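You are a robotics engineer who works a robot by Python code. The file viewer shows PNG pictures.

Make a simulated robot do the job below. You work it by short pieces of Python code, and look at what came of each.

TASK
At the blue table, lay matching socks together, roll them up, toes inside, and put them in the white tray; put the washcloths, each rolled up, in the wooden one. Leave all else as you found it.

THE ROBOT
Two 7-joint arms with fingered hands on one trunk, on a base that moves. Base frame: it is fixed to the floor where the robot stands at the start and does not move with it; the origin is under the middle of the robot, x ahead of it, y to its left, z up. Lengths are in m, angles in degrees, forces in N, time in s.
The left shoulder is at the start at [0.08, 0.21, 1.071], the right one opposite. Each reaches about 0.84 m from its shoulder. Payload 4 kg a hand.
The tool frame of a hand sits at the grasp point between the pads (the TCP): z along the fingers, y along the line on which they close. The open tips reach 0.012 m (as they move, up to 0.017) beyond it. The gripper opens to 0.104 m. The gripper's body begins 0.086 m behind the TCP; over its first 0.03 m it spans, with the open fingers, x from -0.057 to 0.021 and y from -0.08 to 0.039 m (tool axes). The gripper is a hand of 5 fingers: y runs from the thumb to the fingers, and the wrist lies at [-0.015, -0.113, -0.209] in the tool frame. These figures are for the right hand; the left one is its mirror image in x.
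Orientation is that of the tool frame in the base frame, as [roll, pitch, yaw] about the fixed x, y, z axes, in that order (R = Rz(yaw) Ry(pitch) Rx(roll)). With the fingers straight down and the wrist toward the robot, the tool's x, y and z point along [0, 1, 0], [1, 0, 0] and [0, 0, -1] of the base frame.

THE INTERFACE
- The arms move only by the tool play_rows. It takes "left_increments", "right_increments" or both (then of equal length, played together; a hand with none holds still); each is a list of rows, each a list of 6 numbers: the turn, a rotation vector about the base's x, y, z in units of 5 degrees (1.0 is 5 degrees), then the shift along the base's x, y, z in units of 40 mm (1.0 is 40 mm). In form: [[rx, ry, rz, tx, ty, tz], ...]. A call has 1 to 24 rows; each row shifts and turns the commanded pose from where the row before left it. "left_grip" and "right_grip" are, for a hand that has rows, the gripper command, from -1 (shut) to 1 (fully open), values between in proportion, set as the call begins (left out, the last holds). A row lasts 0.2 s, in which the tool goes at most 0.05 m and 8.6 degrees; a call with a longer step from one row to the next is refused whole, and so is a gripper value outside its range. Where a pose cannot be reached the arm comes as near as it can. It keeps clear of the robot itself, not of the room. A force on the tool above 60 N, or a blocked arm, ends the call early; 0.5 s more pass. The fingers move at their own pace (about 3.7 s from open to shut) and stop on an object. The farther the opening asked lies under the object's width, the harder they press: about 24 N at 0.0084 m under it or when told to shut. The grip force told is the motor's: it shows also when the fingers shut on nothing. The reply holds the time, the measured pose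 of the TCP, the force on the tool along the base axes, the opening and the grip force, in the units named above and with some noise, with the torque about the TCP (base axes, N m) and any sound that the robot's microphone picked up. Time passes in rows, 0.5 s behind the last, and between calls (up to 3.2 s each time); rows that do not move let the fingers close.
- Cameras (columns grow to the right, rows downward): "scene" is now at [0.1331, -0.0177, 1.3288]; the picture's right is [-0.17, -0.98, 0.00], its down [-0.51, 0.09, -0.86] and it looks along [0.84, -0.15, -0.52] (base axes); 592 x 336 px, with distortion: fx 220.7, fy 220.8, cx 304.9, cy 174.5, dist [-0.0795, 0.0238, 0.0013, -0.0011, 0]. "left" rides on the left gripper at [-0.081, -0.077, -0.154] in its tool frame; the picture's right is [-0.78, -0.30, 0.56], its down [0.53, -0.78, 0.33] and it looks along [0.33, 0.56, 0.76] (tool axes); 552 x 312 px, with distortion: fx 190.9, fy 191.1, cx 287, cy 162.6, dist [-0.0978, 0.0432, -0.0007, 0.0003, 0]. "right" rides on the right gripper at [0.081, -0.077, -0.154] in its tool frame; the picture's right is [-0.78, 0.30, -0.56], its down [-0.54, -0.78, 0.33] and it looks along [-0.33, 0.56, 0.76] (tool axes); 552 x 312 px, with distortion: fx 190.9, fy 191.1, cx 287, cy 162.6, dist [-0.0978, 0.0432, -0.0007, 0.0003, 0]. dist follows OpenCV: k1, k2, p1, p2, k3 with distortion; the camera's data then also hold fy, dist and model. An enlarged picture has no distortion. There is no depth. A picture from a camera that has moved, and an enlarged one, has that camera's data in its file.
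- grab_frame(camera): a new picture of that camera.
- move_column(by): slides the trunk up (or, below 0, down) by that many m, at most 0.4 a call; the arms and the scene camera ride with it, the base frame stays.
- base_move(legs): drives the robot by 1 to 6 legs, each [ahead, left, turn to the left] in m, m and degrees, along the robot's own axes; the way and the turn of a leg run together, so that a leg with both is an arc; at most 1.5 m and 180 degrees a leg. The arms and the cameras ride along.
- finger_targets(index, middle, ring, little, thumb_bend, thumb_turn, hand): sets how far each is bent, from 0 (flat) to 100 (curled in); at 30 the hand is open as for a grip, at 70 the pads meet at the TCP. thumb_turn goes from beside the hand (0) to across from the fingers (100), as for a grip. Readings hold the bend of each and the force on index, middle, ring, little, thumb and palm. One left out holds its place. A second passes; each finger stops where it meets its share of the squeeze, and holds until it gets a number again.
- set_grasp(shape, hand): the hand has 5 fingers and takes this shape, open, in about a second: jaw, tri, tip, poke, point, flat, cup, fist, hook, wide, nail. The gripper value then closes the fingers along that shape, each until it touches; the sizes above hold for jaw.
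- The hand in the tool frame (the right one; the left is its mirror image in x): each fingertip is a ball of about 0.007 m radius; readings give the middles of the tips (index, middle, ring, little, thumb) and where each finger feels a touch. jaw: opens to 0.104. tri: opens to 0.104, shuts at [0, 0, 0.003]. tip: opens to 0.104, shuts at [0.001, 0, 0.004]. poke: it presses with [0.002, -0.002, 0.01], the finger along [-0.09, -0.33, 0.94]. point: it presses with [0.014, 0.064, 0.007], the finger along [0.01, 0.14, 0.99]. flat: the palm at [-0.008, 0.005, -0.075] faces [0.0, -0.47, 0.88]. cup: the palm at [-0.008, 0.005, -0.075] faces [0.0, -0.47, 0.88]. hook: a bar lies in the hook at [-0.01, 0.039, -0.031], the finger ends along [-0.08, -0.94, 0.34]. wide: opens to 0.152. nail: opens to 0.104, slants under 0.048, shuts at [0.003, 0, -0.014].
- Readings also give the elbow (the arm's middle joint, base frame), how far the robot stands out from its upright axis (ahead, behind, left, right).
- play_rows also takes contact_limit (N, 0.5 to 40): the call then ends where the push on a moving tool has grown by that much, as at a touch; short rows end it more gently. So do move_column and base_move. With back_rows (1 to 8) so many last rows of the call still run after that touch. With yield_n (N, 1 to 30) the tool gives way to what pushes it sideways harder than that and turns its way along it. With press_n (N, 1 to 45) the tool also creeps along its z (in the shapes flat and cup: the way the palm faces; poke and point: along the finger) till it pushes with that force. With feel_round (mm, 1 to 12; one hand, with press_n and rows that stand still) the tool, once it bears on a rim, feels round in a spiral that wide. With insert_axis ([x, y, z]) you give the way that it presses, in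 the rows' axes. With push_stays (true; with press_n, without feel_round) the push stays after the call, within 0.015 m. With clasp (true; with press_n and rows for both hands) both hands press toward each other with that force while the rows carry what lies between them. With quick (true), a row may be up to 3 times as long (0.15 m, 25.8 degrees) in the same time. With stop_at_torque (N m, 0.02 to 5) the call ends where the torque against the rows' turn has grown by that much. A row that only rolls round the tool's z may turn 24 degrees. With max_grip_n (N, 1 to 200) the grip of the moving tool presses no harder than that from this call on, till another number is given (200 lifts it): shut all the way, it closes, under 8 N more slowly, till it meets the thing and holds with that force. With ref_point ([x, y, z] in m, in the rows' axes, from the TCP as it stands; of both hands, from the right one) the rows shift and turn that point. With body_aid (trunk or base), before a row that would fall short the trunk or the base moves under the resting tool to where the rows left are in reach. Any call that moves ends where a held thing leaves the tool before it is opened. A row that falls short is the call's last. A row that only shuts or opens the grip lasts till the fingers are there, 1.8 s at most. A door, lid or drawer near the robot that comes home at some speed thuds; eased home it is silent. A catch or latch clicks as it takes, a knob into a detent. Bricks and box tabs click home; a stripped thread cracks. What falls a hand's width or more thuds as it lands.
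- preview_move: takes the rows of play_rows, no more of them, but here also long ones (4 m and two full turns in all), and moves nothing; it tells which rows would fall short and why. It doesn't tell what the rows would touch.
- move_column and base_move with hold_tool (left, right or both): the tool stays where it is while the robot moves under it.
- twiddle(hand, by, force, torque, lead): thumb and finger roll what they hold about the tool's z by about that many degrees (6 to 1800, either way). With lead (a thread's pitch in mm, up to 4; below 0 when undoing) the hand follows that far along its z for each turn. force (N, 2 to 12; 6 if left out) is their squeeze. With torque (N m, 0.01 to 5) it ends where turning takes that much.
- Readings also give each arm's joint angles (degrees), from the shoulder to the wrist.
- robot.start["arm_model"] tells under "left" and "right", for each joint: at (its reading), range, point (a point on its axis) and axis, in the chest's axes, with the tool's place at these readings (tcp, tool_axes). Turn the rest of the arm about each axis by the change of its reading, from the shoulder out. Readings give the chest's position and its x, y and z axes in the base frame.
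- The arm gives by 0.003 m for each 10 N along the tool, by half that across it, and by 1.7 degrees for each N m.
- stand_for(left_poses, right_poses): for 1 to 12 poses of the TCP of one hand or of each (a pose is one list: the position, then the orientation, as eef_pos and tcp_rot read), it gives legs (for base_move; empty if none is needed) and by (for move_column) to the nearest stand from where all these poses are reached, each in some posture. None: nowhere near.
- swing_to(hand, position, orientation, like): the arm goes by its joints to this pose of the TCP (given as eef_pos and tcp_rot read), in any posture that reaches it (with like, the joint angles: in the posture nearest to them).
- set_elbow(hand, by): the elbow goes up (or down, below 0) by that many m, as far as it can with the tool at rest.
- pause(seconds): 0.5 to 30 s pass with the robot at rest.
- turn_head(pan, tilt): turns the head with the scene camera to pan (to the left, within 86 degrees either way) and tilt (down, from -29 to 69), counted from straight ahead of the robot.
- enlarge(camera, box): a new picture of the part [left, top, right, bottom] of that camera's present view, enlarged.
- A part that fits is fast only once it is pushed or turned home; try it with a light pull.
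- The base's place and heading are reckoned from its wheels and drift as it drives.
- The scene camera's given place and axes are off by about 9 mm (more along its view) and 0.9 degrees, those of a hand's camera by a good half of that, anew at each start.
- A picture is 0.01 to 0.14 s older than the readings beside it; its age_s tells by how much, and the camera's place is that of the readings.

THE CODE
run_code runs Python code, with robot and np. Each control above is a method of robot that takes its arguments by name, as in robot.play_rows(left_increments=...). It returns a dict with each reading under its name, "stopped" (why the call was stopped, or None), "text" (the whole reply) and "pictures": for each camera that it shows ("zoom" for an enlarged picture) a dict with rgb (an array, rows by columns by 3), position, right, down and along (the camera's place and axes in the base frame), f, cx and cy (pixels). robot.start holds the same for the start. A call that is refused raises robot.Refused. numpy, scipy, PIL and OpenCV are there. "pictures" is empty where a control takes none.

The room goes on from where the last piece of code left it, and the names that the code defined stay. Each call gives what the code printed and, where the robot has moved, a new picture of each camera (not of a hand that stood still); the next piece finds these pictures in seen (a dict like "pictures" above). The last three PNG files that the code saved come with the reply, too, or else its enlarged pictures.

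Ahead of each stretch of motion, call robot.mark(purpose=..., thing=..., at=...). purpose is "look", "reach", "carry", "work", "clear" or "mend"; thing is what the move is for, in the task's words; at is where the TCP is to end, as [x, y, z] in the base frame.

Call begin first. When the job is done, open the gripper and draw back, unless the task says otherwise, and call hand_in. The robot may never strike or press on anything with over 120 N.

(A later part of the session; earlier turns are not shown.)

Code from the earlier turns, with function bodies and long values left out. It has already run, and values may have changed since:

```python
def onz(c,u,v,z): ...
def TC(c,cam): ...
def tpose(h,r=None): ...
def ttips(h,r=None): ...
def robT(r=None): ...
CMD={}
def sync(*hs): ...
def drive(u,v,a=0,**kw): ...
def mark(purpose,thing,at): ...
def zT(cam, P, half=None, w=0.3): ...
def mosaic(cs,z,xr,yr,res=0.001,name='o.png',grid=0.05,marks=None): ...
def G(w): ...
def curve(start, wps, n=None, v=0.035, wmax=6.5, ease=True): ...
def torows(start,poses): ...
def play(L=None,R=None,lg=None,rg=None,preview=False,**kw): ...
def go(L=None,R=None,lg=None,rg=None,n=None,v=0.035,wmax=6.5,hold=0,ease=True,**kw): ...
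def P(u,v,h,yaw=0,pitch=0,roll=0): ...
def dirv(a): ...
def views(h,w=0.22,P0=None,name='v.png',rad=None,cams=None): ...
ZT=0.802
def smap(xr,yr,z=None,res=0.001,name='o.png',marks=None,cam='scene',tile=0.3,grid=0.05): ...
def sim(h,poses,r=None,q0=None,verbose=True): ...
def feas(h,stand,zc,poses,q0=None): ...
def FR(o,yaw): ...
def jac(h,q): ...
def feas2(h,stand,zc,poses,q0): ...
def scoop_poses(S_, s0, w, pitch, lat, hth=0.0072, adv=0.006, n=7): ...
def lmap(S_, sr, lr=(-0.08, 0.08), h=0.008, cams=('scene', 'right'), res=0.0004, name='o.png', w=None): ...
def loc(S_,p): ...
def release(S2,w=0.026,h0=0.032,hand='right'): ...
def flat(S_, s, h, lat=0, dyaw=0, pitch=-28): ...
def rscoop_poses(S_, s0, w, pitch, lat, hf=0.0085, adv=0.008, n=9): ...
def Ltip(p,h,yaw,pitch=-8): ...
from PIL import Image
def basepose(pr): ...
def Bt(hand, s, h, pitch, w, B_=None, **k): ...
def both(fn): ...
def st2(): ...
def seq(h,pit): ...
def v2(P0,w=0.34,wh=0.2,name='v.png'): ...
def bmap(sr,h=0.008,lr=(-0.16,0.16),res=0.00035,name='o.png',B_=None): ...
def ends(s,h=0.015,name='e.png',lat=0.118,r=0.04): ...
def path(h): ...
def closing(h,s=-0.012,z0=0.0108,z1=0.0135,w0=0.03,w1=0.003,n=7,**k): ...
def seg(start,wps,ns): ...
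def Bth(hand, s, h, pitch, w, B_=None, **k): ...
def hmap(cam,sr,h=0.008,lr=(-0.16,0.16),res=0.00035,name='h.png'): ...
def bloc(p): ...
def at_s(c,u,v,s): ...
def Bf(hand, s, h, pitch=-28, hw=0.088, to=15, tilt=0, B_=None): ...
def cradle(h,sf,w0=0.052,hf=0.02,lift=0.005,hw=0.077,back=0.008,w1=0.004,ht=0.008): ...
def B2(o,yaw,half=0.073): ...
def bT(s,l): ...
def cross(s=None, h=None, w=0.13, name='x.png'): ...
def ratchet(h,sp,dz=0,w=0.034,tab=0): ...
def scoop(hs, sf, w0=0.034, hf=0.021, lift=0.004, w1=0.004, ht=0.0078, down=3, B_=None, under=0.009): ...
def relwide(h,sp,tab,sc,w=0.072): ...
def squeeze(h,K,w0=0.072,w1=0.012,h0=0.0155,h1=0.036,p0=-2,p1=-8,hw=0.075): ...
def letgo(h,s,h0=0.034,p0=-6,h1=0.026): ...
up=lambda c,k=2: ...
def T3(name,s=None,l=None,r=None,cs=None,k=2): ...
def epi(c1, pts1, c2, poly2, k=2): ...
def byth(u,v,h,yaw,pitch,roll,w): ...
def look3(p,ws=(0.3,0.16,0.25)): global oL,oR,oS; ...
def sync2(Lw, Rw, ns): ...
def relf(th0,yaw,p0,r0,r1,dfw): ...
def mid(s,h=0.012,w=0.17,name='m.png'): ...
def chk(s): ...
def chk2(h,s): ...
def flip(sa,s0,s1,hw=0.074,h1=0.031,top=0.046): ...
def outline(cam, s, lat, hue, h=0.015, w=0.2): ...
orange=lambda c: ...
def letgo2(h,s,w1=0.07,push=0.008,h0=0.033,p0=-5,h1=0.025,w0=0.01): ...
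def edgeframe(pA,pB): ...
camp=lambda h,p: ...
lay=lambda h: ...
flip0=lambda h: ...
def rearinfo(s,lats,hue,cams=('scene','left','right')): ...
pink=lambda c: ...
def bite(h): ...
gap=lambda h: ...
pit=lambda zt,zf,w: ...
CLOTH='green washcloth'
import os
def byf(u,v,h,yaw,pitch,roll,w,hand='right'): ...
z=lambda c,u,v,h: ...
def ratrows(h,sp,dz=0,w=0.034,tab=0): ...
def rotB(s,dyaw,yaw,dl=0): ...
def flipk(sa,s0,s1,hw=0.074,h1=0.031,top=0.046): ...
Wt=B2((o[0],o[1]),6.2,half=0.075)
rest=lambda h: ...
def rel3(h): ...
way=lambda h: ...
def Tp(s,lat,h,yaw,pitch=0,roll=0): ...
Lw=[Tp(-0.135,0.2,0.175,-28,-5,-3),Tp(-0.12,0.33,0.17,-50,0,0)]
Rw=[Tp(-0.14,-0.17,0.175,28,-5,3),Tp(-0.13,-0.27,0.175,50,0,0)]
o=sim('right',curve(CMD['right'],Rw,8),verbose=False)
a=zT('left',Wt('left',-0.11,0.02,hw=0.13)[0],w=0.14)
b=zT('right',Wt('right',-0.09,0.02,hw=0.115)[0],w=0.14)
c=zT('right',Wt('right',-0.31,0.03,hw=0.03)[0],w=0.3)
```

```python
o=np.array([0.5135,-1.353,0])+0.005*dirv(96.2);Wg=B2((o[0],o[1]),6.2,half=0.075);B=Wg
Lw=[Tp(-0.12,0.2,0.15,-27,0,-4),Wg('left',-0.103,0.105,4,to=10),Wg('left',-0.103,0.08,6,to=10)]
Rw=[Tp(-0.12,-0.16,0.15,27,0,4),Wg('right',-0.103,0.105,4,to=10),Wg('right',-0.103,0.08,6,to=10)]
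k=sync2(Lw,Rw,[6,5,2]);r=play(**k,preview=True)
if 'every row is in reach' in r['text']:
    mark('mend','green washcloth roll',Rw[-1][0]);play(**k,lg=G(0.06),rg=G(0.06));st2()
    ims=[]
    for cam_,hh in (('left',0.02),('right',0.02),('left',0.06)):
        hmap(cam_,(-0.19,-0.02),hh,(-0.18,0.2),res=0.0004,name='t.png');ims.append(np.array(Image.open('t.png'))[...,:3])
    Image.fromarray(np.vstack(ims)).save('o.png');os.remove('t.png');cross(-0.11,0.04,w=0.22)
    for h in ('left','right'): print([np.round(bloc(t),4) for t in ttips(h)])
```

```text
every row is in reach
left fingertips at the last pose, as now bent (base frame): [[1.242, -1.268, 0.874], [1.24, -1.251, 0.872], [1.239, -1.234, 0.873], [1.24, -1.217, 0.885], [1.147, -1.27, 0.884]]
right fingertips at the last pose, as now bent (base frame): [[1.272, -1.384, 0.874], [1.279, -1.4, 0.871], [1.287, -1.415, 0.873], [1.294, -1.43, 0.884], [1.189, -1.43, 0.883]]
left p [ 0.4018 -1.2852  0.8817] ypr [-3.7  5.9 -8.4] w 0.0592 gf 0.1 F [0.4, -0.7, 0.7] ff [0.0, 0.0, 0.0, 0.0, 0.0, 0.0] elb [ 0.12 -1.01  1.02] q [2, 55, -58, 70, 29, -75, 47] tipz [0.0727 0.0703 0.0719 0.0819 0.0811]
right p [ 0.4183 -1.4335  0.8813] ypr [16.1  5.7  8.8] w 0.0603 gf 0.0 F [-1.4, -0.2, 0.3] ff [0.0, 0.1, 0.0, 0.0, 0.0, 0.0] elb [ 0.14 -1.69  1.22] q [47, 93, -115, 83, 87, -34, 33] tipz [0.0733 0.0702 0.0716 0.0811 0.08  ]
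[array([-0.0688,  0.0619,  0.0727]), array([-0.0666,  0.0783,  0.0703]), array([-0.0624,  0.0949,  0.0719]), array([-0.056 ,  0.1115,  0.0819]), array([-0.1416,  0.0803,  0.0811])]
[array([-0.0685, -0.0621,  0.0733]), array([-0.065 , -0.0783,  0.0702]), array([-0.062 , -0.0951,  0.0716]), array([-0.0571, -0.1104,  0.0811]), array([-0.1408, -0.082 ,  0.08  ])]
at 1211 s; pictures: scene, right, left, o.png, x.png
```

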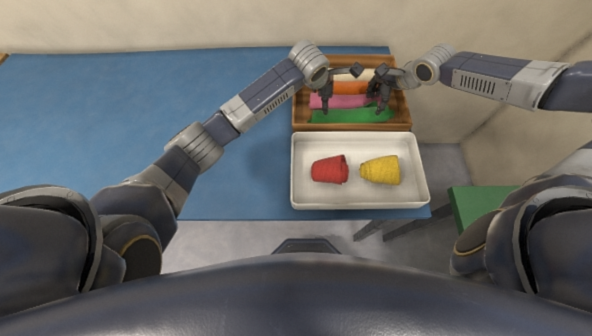

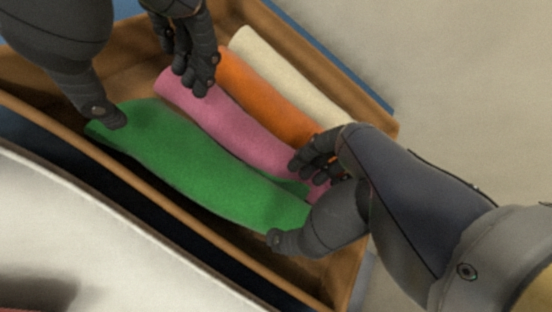

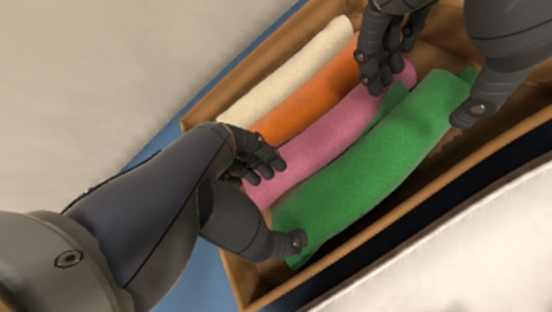

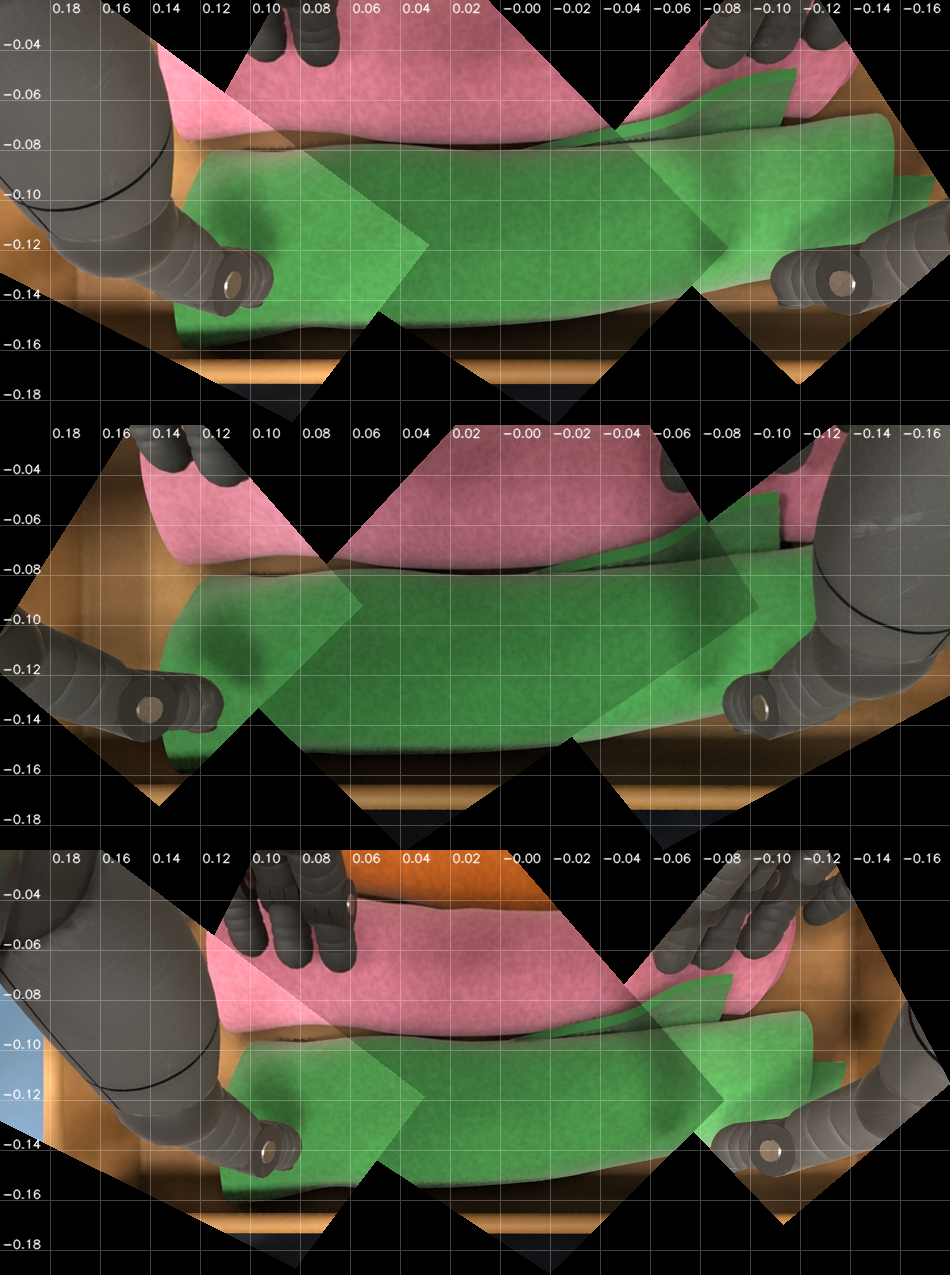

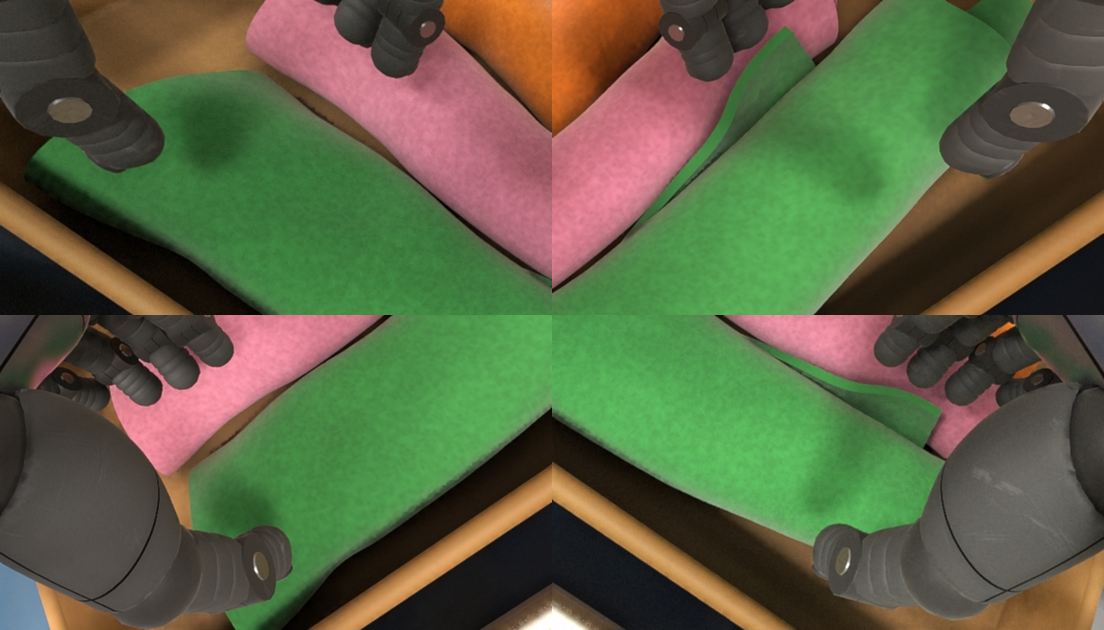

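```python
w=0.052
Lw=[Bt('left',-0.080,0.05,5,w,to=5),Bt('left',-0.079,0.034,4,w,to=5),Bt('left',-0.0765,0.0195,2,w,to=5)]
Rw=[Bt('right',-0.078,0.05,5,w,to=8),Bt('right',-0.077,0.034,4,w,to=8),Bt('right',-0.074,0.0195,1,w,to=8)]
k=sync2(Lw,Rw,[3,2,3]);r=play(**k,preview=True)
if 'every row is in reach' in r['text']:
    mark('mend','green washcloth roll',Rw[-1][0]);play(**k,lg=G(w),rg=G(w));st2();cross(-0.108,0.03,w=0.17)
    for h in ('left','right'): print([np.round(bloc(t),4) for t in ttips(h)])
    hmap('left',(-0.19,-0.02),0.06,(-0.18,0.2),res=0.0004)
```

```text
every row is in reach
left fingertips at the last pose, as now bent (base frame): [[1.226, -1.267, 0.822], [1.223, -1.25, 0.82], [1.221, -1.233, 0.822], [1.221, -1.216, 0.833], [1.151, -1.274, 0.825]]
right fingertips at the last pose, as now bent (base frame): [[1.261, -1.391, 0.822], [1.267, -1.406, 0.82], [1.275, -1.422, 0.822], [1.282, -1.436, 0.832], [1.194, -1.425, 0.823]]
left p [ 0.3951 -1.2852  0.8264] ypr [ 1.4  1.9 -7.4] w 0.0519 gf 0.0 F [-0.6, -1.2, 2.9] ff [0.0, 0.0, 0.0, 0.0, 0.0, 0.1] elb [ 0.1  -1.01  0.99] q [3, 48, -63, 70, 18, -68, 56] tipz [0.0206 0.0178 0.0197 0.0294 0.0225]
right p [ 0.4145 -1.4337  0.8277] ypr [14.4  0.7  7.6] w 0.0517 gf 0.1 F [-1.4, -0.7, 3.1] ff [0.0, 0.1, 0.0, 0.0, 0.0, 0.0] elb [ 0.14 -1.69  1.19] q [47, 87, -122, 83, 63, -25, 52] tipz [0.0224 0.0205 0.0221 0.0312 0.0233]
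[array([-0.0779,  0.0653,  0.0206]), array([-0.0767,  0.083 ,  0.0178]), array([-0.0756,  0.1   ,  0.0197]), array([-0.0709,  0.1168,  0.0294]), array([-0.1454,  0.0774,  0.0225])]
[array([-0.0761, -0.0624,  0.0224]), array([-0.0727, -0.0804,  0.0205]), array([-0.07  , -0.0971,  0.0221]), array([-0.0655, -0.1113,  0.0312]), array([-0.1398, -0.0792,  0.0233])]
at 1214 s; pictures: scene, right, left, x.png, h.png
```

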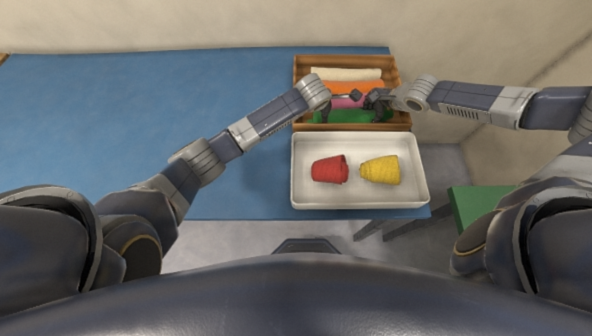

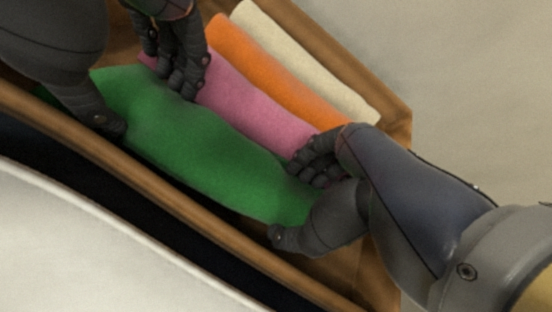

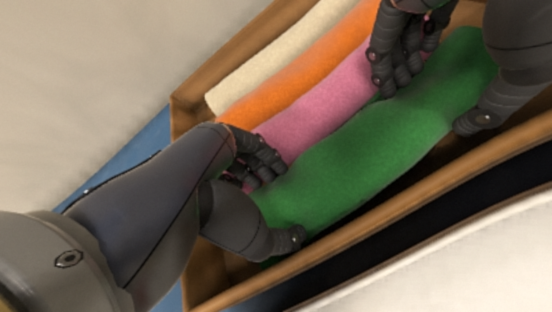

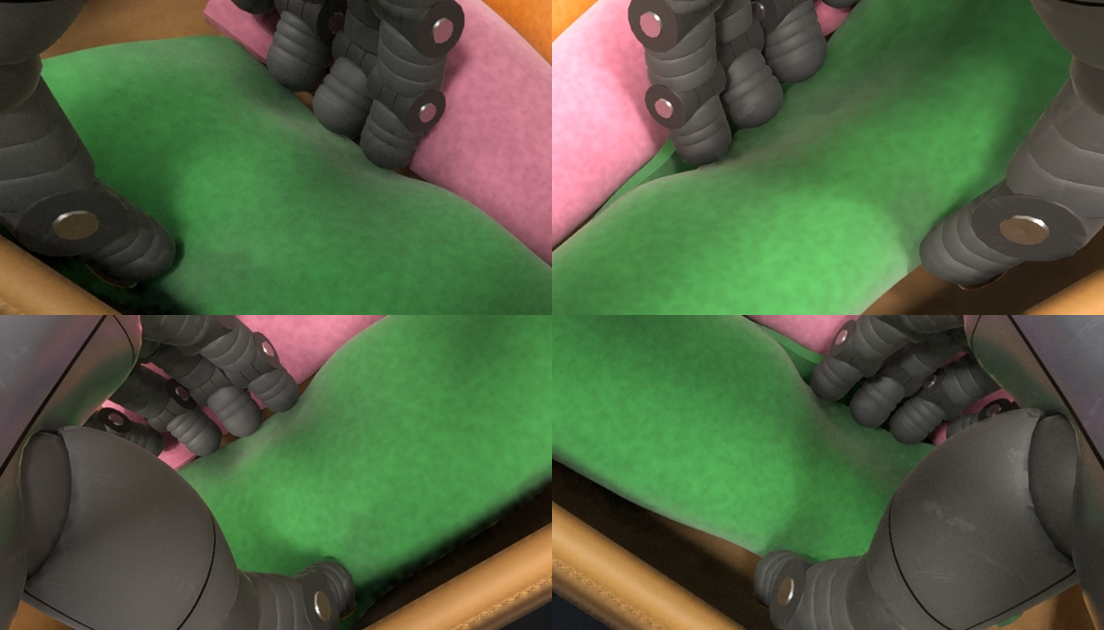

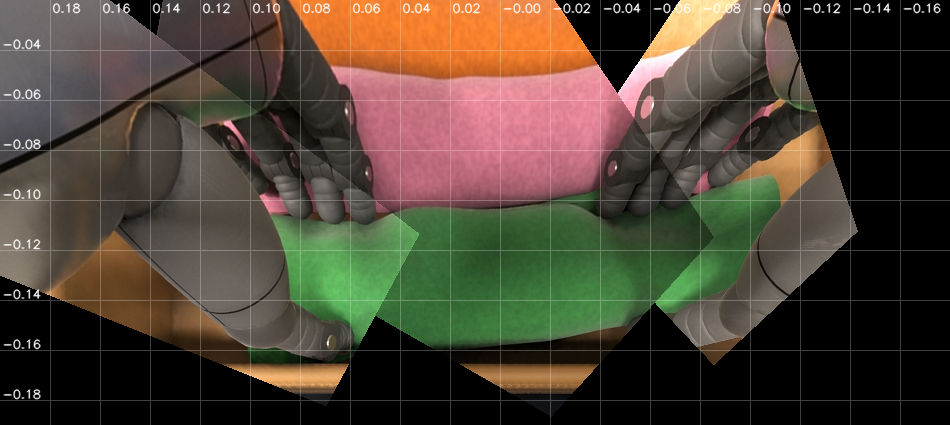

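```python
def sq2(h,s0,h0,to):
    out=[]
    for i in range(1,10):
        w_=max(0.011,0.052-0.0056*(i-0.3));g=np.clip((0.04-w_)/(0.04-0.011),0,1)
        out.append(B(h,s0+0.005*i/9,h0-0.001+(0.036-h0)*g,2-4*g,hw=0.075,to=to+(10-to)*i/9))
    return out
play(L=sq2('left',-0.111,0.0245,5),R=sq2('right',-0.107,0.025,8),lg=G(0.011),rg=G(0.011),max_grip_n=8)
st2();print(gap('left'),gap('right'));cross(w=0.17)
hmap('left',(-0.19,-0.02),0.06,(-0.18,0.2),res=0.0004)
```

```text
left p [ 0.3995 -1.2856  0.8366] ypr [-3.7 -1.8 -6.9] w 0.0136 gf 7.0 F [0.8, -1.6, 0.4] ff [0.0, 0.0, 0.1, 0.0, 0.0, 0.0] elb [ 0.1  -1.    0.99] q [5, 48, -64, 73, 17, -65, 52] tipz [0.0315 0.0296 0.0305 0.0419 0.0316]
right p [ 0.4194 -1.434   0.8366] ypr [15.9 -1.9  7.1] w 0.0153 gf 7.4 F [-0.9, 0.5, 0.6] ff [0.0, 0.1, 0.1, 0.0, 0.1, 0.0] elb [ 0.14 -1.7   1.19] q [48, 87, -120, 85, 60, -24, 52] tipz [0.0323 0.0313 0.031  0.0414 0.0319]
0.0317 0.0282
at 1216 s; pictures: scene, right, left, x.png, h.png
```

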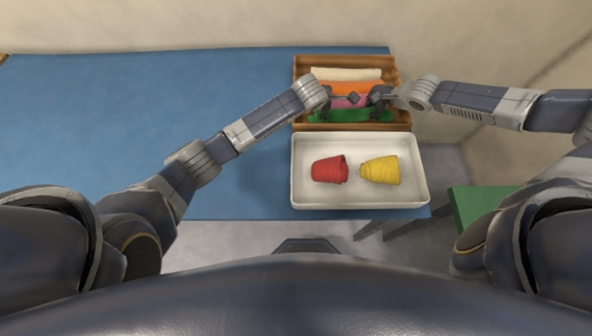

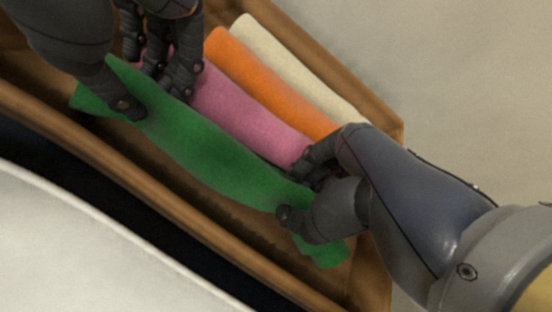

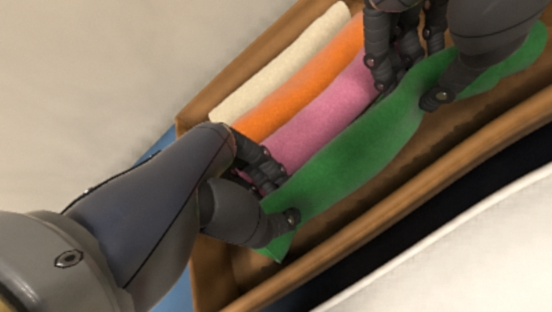

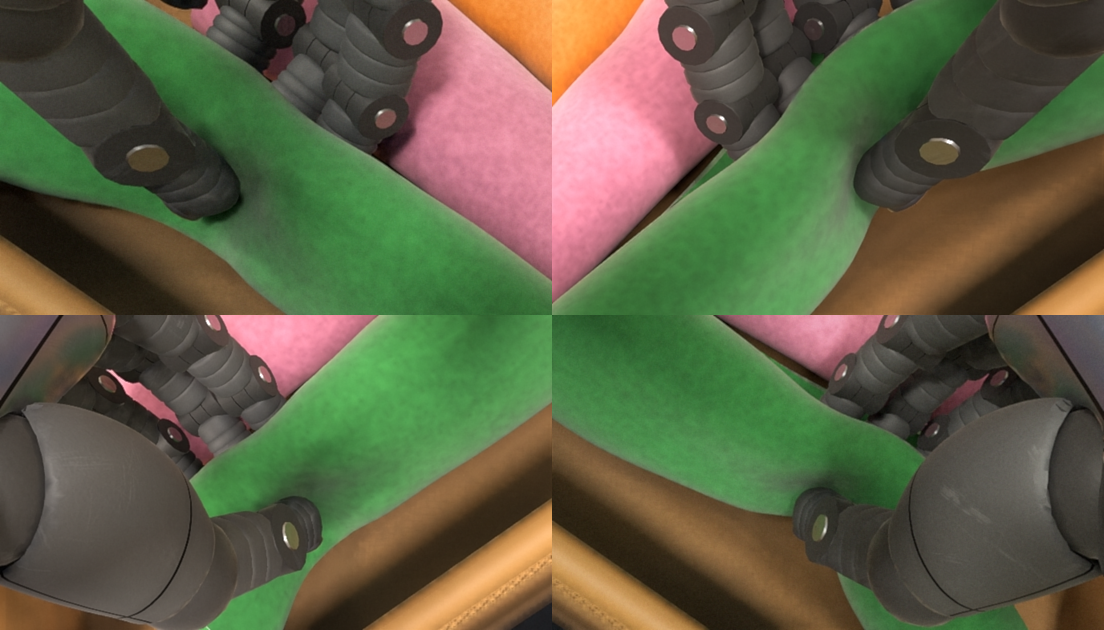

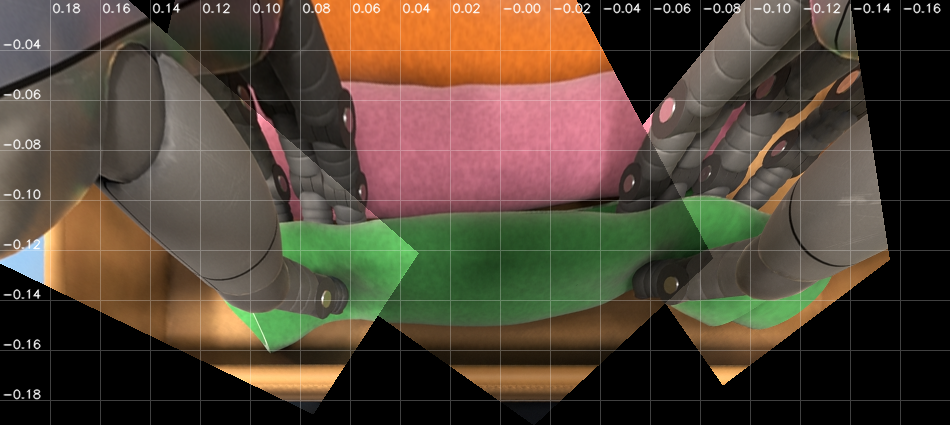

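```python
def Bo(s,lat,yaw=6.2,half=0.075):
    o=np.array([0.5135,-1.353,0])+s*dirv(6.2)+lat*dirv(96.2);return B2((o[0],o[1]),yaw,half=half)
way=lambda h:[Wg(h,-0.104,0.075,-4),Bo(-0.102,0.02)(h,0,0.135,-7),Bo(-0.095,0.15)(h,0,0.17,-8)]
k=sync2(way('left'),way('right'),[4,3,5]);r=play(**k,preview=True)
if 'every row is in reach' in r['text']:
    mark('mend','green washcloth roll',way('right')[-1][0]);play(**k);st2();print(gap('left'),gap('right'))
    Image.fromarray(up(zT('scene',Bo(-0.095,0.1)('left',0,0.11,hw=0)[0],w=0.6))).save('e.png')
```

```text
every row is in reach
left fingertips at the last pose, as now bent (base frame): [[1.18, -1.129, 0.971], [1.178, -1.111, 0.969], [1.172, -1.095, 0.969], [1.17, -1.08, 0.981], [1.148, -1.126, 0.967]]
right fingertips at the last pose, as now bent (base frame): [[1.214, -1.256, 0.97], [1.221, -1.272, 0.97], [1.225, -1.289, 0.97], [1.231, -1.304, 0.981], [1.191, -1.274, 0.968]]
left p [ 0.3943 -1.1404  0.9719] ypr [-3.7 -7.8 -5.6] w 0.0133 gf 6.2 F [-0.9, -1.5, 0.3] ff [0.1, 0.1, 0.0, 0.1, 0.0, 0.1] elb [ 0.07 -0.91  1.01] q [29, 53, -59, 96, 29, -78, 35] tipz [0.1681 0.1665 0.1673 0.1791 0.165 ]
right p [ 0.4104 -1.2892  0.9723] ypr [16.3 -8.   5.7] w 0.0153 gf 8.0 F [-0.2, 1.2, -0.4] ff [0.0, 0.1, 0.0, 0.1, 0.0, 0.0] elb [ 0.18 -1.63  1.25] q [33, 99, -106, 95, 54, -45, 74] tipz [0.169  0.1678 0.1685 0.1793 0.1661]
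0.0317 0.02855
at 1219 s; pictures: scene, right, left, e.png
```

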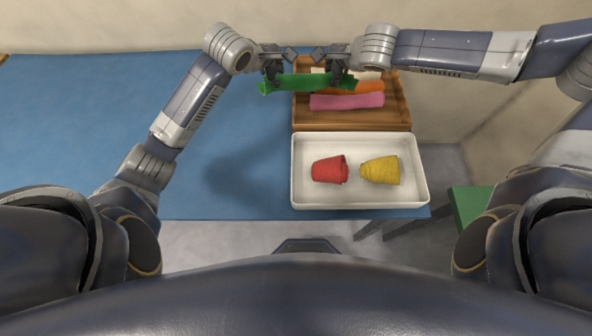

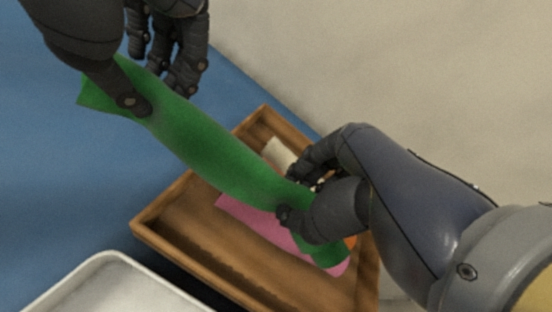

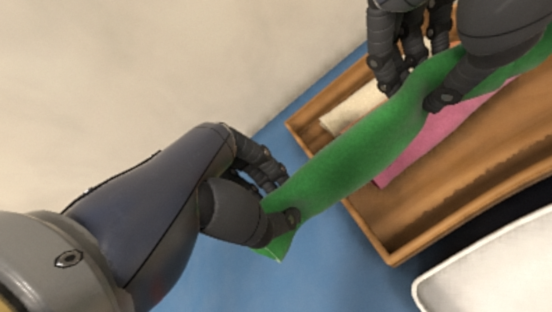

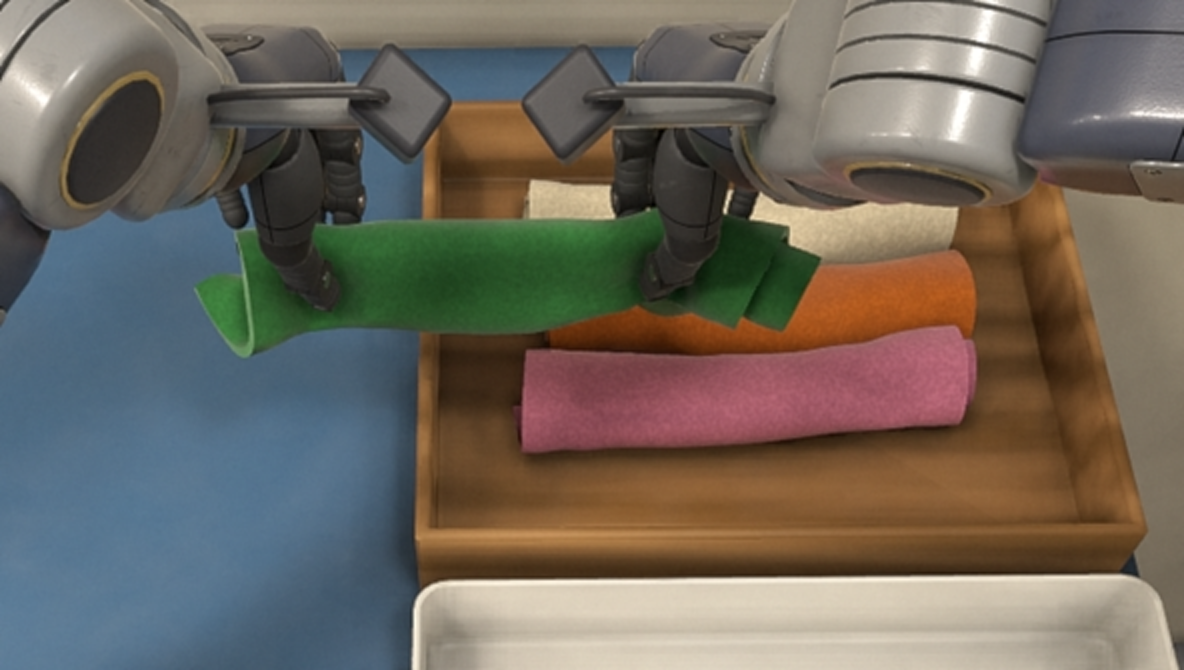

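```python
mark('mend','green washcloth roll',[0.36,-0.84,ZT+0.17])
drive(-0.215,-0.91,5.8)
x,y,a=robT();o=np.array([x,y,0])+0.435*dirv(a);Byaw=float(a);B=B2((o[0],o[1]),Byaw)
st2();print(gap('left'),gap('right'));print([np.round(bloc(tpose(h)[0]),4) for h in ('left','right')])
cs=smap((-0.1,0.7),(-1.3,-0.45),res=0.0012,tile=0.5)
```

```text
robot in T [-0.2144 -0.919   5.2   ] took 2.9
left p [ 0.3537 -0.7791  0.9715] ypr [-3.8 -7.8 -5.7] w 0.0133 gf 6.4 F [-0.4, -1.4, -0.4] ff [0.1, 0.0, 0.0, 0.1, 0.0, 0.0] elb [ 0.03 -0.55  1.01] q [29, 53, -59, 96, 29, -78, 35] tipz [0.1677 0.1661 0.1668 0.1786 0.1646]
right p [ 0.3692 -0.9281  0.9724] ypr [16.3 -8.   5.7] w 0.0153 gf 8.1 F [-1.1, 0.8, 0.7] ff [0.1, 0.0, 0.0, 0.1, 0.0, 0.1] elb [ 0.14 -1.27  1.25] q [33, 99, -106, 95, 54, -45, 74] tipz [0.1691 0.1679 0.1686 0.1794 0.1662]
0.0317 0.02855
[array([0.1434, 0.0878, 0.1695]), array([ 0.1454, -0.062 ,  0.1704])]
at 1222 s; pictures: scene, right, left, o.png
```

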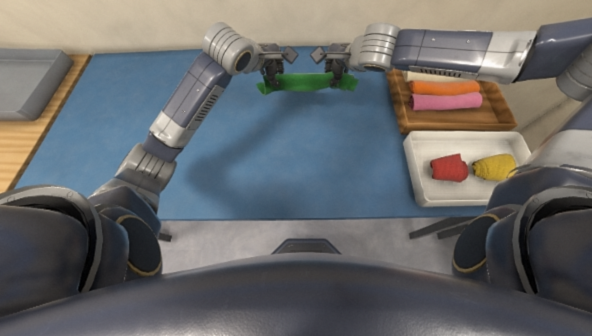

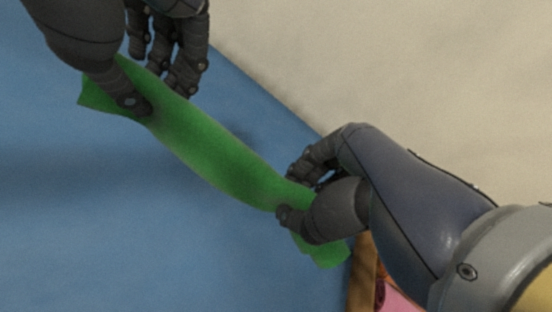

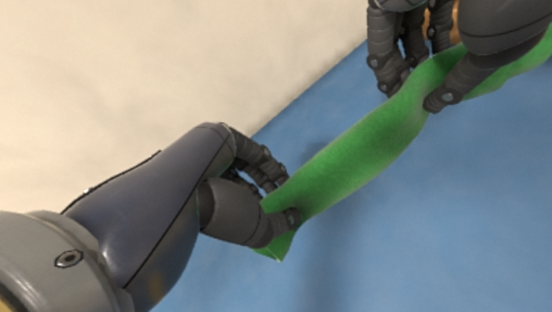

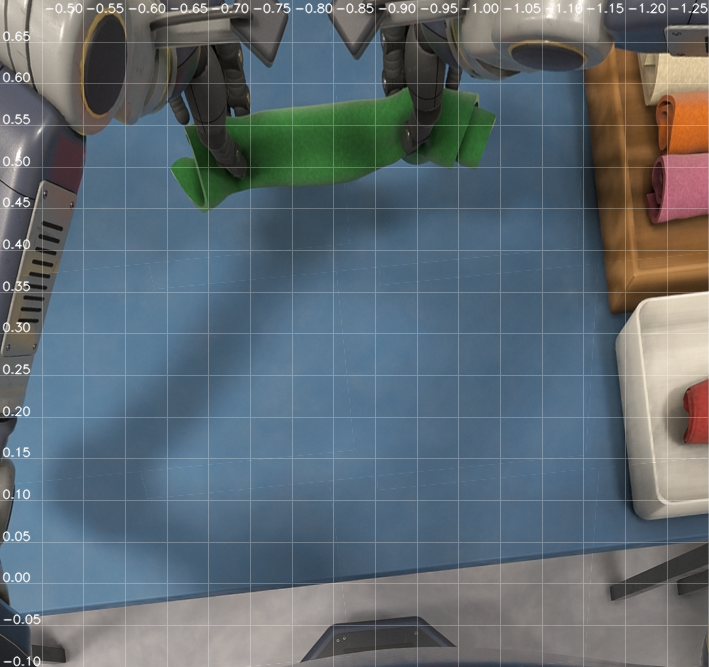

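```python
o=np.array([x,y,0])+0.435*dirv(Byaw)+0.01*dirv(Byaw+90);B=B2((o[0],o[1]),Byaw)
way=lambda h:[B(h,0.175,0.11,-10,hw=0.075),B(h,0.18,0.06,-12,hw=0.075),B(h,0.16,0.036,-20,hw=0.075),B(h,0.135,0.024,-27,hw=0.075)]
k=sync2(way('left'),way('right'),[3,3,3,3]);r=play(**k,preview=True)
for h,K_ in (('left','L'),('right','R')):
    q,e,a_,pts=sim(h,k[K_],verbose=False)[-1];print(q.round(),round(e,4),round(a_,1),pts[3].round(2),pts[4].round(2),pts[5].round(2))
if 'every row is in reach' in r['text']:
    mark('mend','green washcloth roll',way('right')[-1][0]);play(**k);st2();print(gap('left'),gap('right'))
    bmap((0.05,0.27),0.004,(-0.18,0.18),res=0.0005);cross(0.15,0.015,w=0.2)
```

```text
every row is in reach
left fingertips at the last pose, as now bent (base frame): [[1.078, -0.784, 0.83], [1.077, -0.766, 0.829], [1.071, -0.751, 0.829], [1.065, -0.736, 0.84], [1.049, -0.781, 0.816]]
right fingertips at the last pose, as now bent (base frame): [[1.111, -0.912, 0.829], [1.117, -0.928, 0.828], [1.12, -0.946, 0.829], [1.122, -0.961, 0.84], [1.089, -0.929, 0.818]]
[ 47.  17. -74.  91.  -7. -35.  28.] 0.0 0.0 [-0.12 -0.62  0.91] [-0.03 -0.66  0.94] [ 0.15 -0.74  0.96]
[  39.   61. -115.   91.  -15.  -47.   97.] 0.0 0.0 [ 0.1  -1.28  1.06] [ 0.11 -1.19  1.04] [ 0.18 -1.01  0.96]
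left p [ 0.3454 -0.7839  0.8269] ypr [ -6.1 -26.5  -1.7] w 0.0139 gf 7.5 F [1.4, -0.1, -0.4] ff [0.0, 0.0, 0.1, 0.0, 0.0, 0.1] elb [-0.12 -0.62  0.91] q [47, 17, -74, 92, -7, -36, 28] tipz [0.0274 0.0268 0.0269 0.0388 0.0148]
right p [ 0.3586 -0.9332  0.8258] ypr [ 16.4 -26.7   2. ] w 0.0148 gf 7.4 F [0.0, -0.3, 2.1] ff [0.0, 0.1, 0.0, 0.0, 0.0, 0.0] elb [ 0.1  -1.28  1.06] q [39, 61, -116, 91, -16, -48, 98] tipz [0.027  0.0268 0.0261 0.0382 0.0157]
0.030850000000000002 0.02715
at 1226 s; pictures: scene, right, left, o.png, x.png
```

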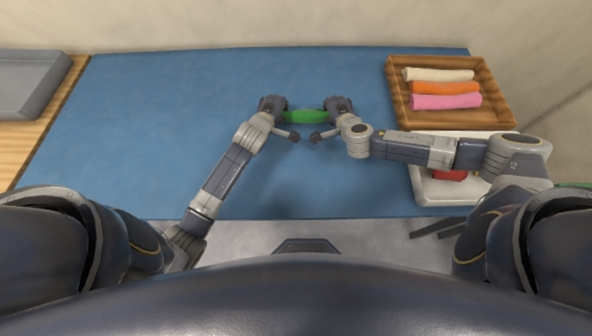

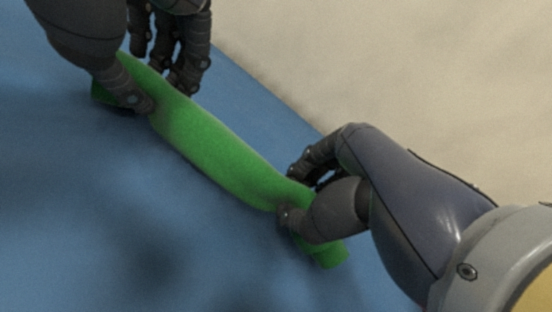

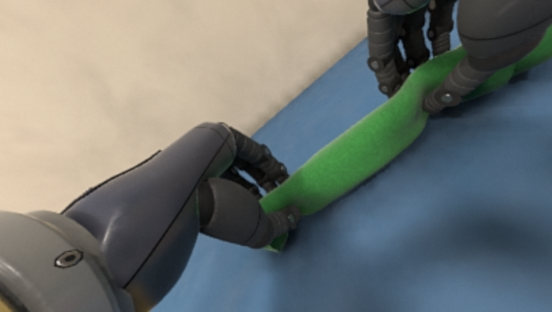

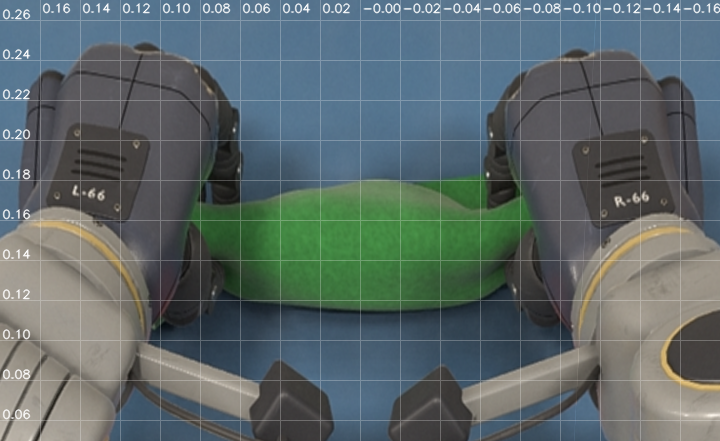

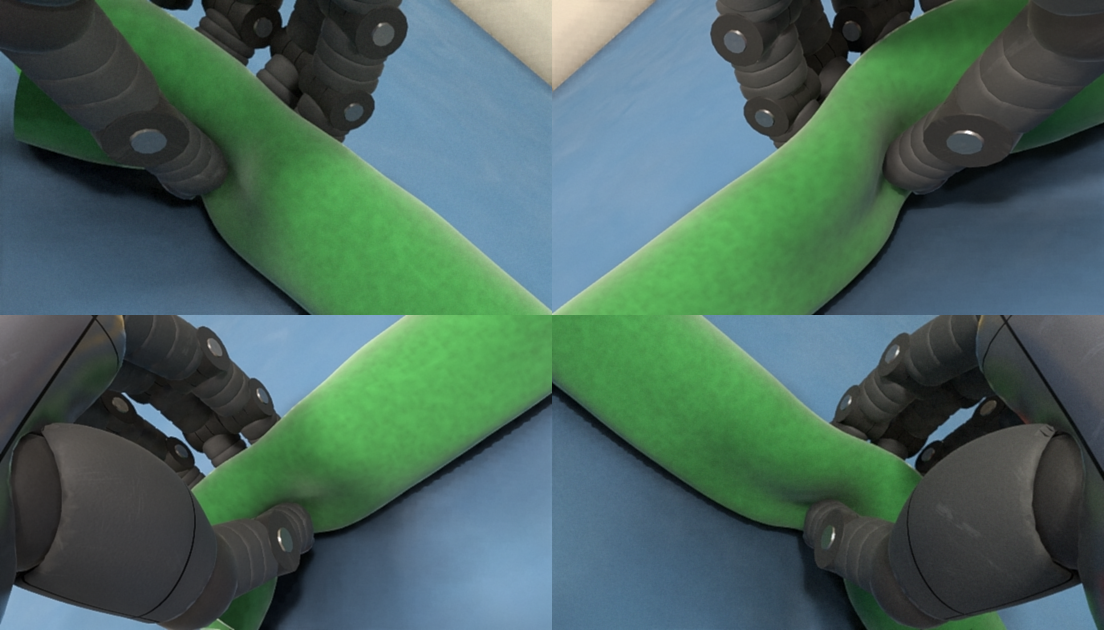

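```python
sf0={h:np.mean([bloc(t)[0] for t in ttips(h)[:2]]) for h in ('left','right')};print(sf0)
def unr(h):
    S=[0,-0.001,-0.003,-0.007,-0.013,-0.021,-0.031,-0.042,-0.053,-0.063,-0.07,-0.072]
    H=[0.027,0.027,0.027,0.028,0.029,0.030,0.031,0.031,0.032,0.034,0.042,0.058]
    Pp=[-26,-23,-19,-15,-11,-7,-3,1,4,6,7,7]
    return [Bt(h,0.153+s,z,p,min(0.07,0.014+0.0056*(i+0.7)),hw=0.075) for i,(s,z,p) in enumerate(zip(S,H,Pp))]
k=both(unr);r=play(**k,preview=True)
for p,R in k['L']: print(np.round(bloc(p),3),end=' ')
if 'every row is in reach' in r['text']:
    mark('mend',CLOTH,k['R'][-1][0]);play(**k,lg=G(0.07),rg=G(0.07));st2()
    bmap((0.02,0.24),0.004,(-0.18,0.18),res=0.0005);hmap('left',(0.03,0.22),0.004,(-0.18,0.18),res=0.0004);cross(0.12,0.015,w=0.22)
```

```text
{'left': np.float64(0.1487), 'right': np.float64(0.1489)}
every row is in reach
left fingertips at the last pose, as now bent (base frame): [[0.986, -0.807, 0.865], [0.983, -0.79, 0.863], [0.976, -0.774, 0.864], [0.977, -0.757, 0.874], [0.955, -0.805, 0.869]]
right fingertips at the last pose, as now bent (base frame): [[1.017, -0.936, 0.864], [1.023, -0.951, 0.861], [1.025, -0.969, 0.862], [1.034, -0.984, 0.873], [0.995, -0.951, 0.868]]
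[0.137 0.075 0.024] [0.133 0.075 0.023] [0.128 0.075 0.024] [0.121 0.075 0.026] [0.113 0.075 0.028] [0.102 0.075 0.03 ] [0.089 0.075 0.033] [0.076 0.075 0.036] [0.062 0.075 0.039] [0.05  0.075 0.042] [0.042 0.075 0.051] [0.04  0.075 0.067] left p [ 0.2507 -0.7931  0.8698] ypr [-3.3  6.8 -8.6] w 0.0671 gf 0.0 F [-0.1, -0.3, -0.5] ff [0.0, 0.0, 0.0, 0.0, 0.0, 0.0] elb [-0.05 -0.58  0.95] q [37, 34, -66, 104, 24, -84, 34] tipz [0.0595 0.0574 0.0573 0.0693 0.0713]
right p [ 0.2632 -0.9421  0.869 ] ypr [13.5  6.5  9.2] w 0.0701 gf 0.1 F [-1.0, 0.9, 1.3] ff [0.0, 0.1, 0.1, 0.1, 0.1, 0.0] elb [ 0.13 -1.29  1.18] q [37, 86, -112, 104, 50, -52, 80] tipz [0.059  0.0571 0.058  0.0681 0.0686]
at 1229 s; pictures: scene, right, left, o.png, h.png, x.png
```

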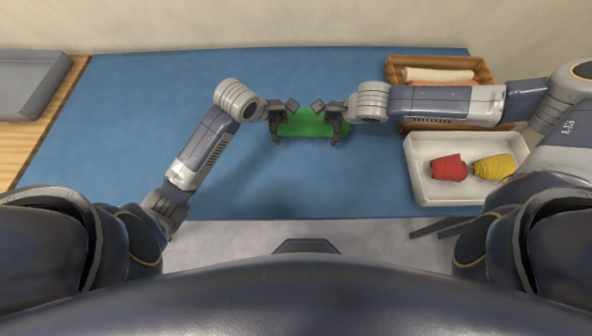

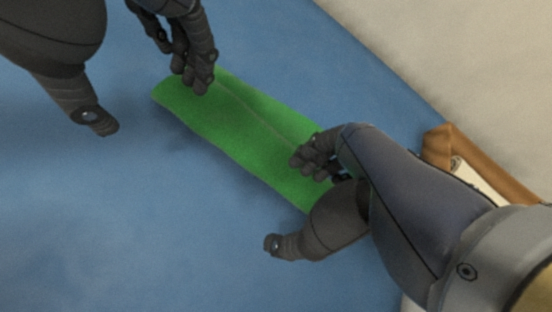

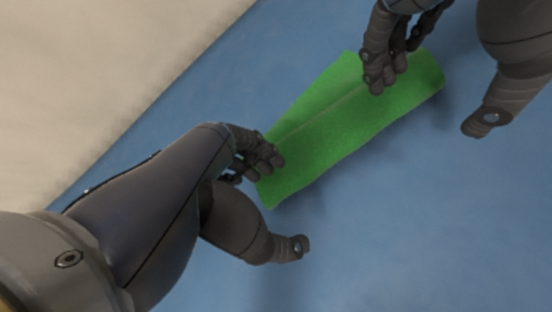

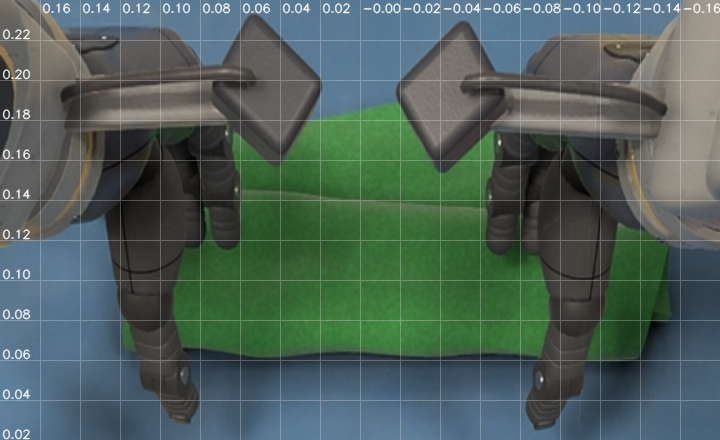

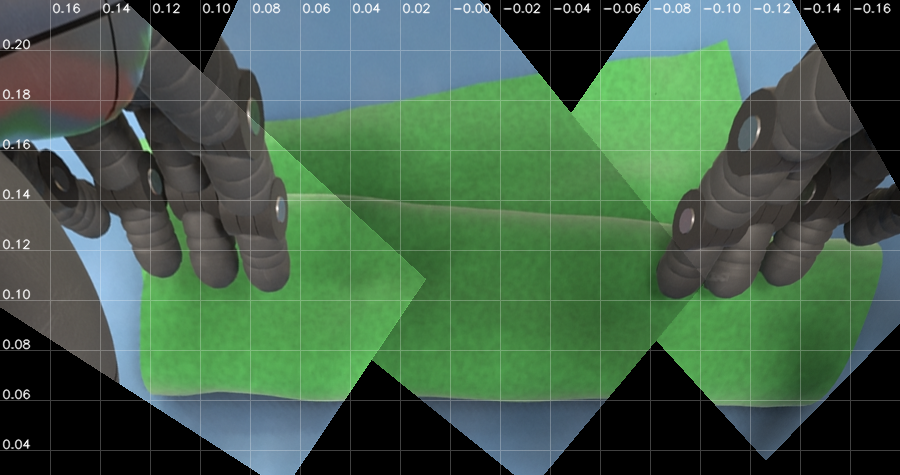

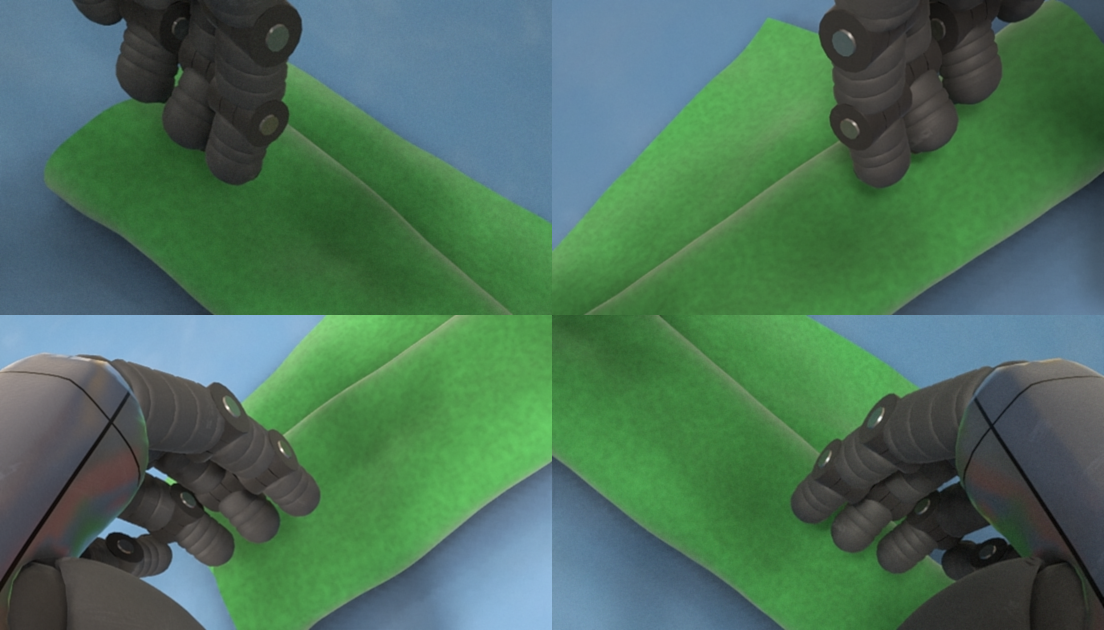

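```python
w=0.068
Lw=[Bt('left',0.112,0.045,8,w),Bt('left',0.124,0.024,9,w),Bt('left',0.112,0.0195,9,w),Bt('left',0.05,0.0195,9,w),Bt('left',0.042,0.04,9,w)]
Rw=[Bt('right',0.102,0.047,8,w),Bt('right',0.112,0.028,9,w),Bt('right',0.103,0.023,9,w),Bt('right',0.052,0.022,9,w),Bt('right',0.046,0.043,9,w)]
k=sync2(Lw,Rw,[2,2,1,5,2]);r=play(**k,preview=True)
if 'every row is in reach' in r['text']:
    mark('mend',CLOTH,Rw[-1][0]);play(**k);st2()
    ims=[]
    for cam_ in ('left','right'):
        hmap(cam_,(0.0,0.22),0.004,(-0.18,0.18),res=0.0004,name='t.png');ims.append(np.array(Image.open('t.png'))[...,:3])
    Image.fromarray(np.vstack(ims)).save('h.png');os.remove('t.png')
    bmap((0.0,0.24),0.004,(-0.18,0.18),res=0.0005)
```

```text
every row is in reach
left fingertips at the last pose, as now bent (base frame): [[0.977, -0.815, 0.844], [0.975, -0.798, 0.841], [0.973, -0.781, 0.841], [0.974, -0.765, 0.853], [0.893, -0.817, 0.858]]
right fingertips at the last pose, as now bent (base frame): [[1.009, -0.931, 0.846], [1.015, -0.947, 0.843], [1.022, -0.962, 0.844], [1.031, -0.977, 0.854], [0.934, -0.968, 0.859]]
left p [ 0.213  -0.7979  0.854 ] ypr [-3.   8.7 -9.2] w 0.0671 gf 0.1 F [-0.8, -1.2, 0.2] ff [0.0, 0.0, 0.1, 0.1, 0.0, 0.1] elb [-0.08 -0.59  0.93] q [43, 27, -72, 109, 21, -86, 33] tipz [0.0424 0.0402 0.0399 0.0516 0.0569]
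right p [ 0.2297 -0.9434  0.8549] ypr [13.   8.5  9.4] w 0.0701 gf 0.2 F [-0.3, -0.6, 0.4] ff [0.0, 0.0, 0.0, 0.0, 0.1, 0.0] elb [ 0.13 -1.29  1.17] q [37, 83, -114, 108, 46, -54, 85] tipz [0.0435 0.0416 0.0424 0.0522 0.056 ]
at 1232 s; pictures: scene, right, left, h.png, o.png
```

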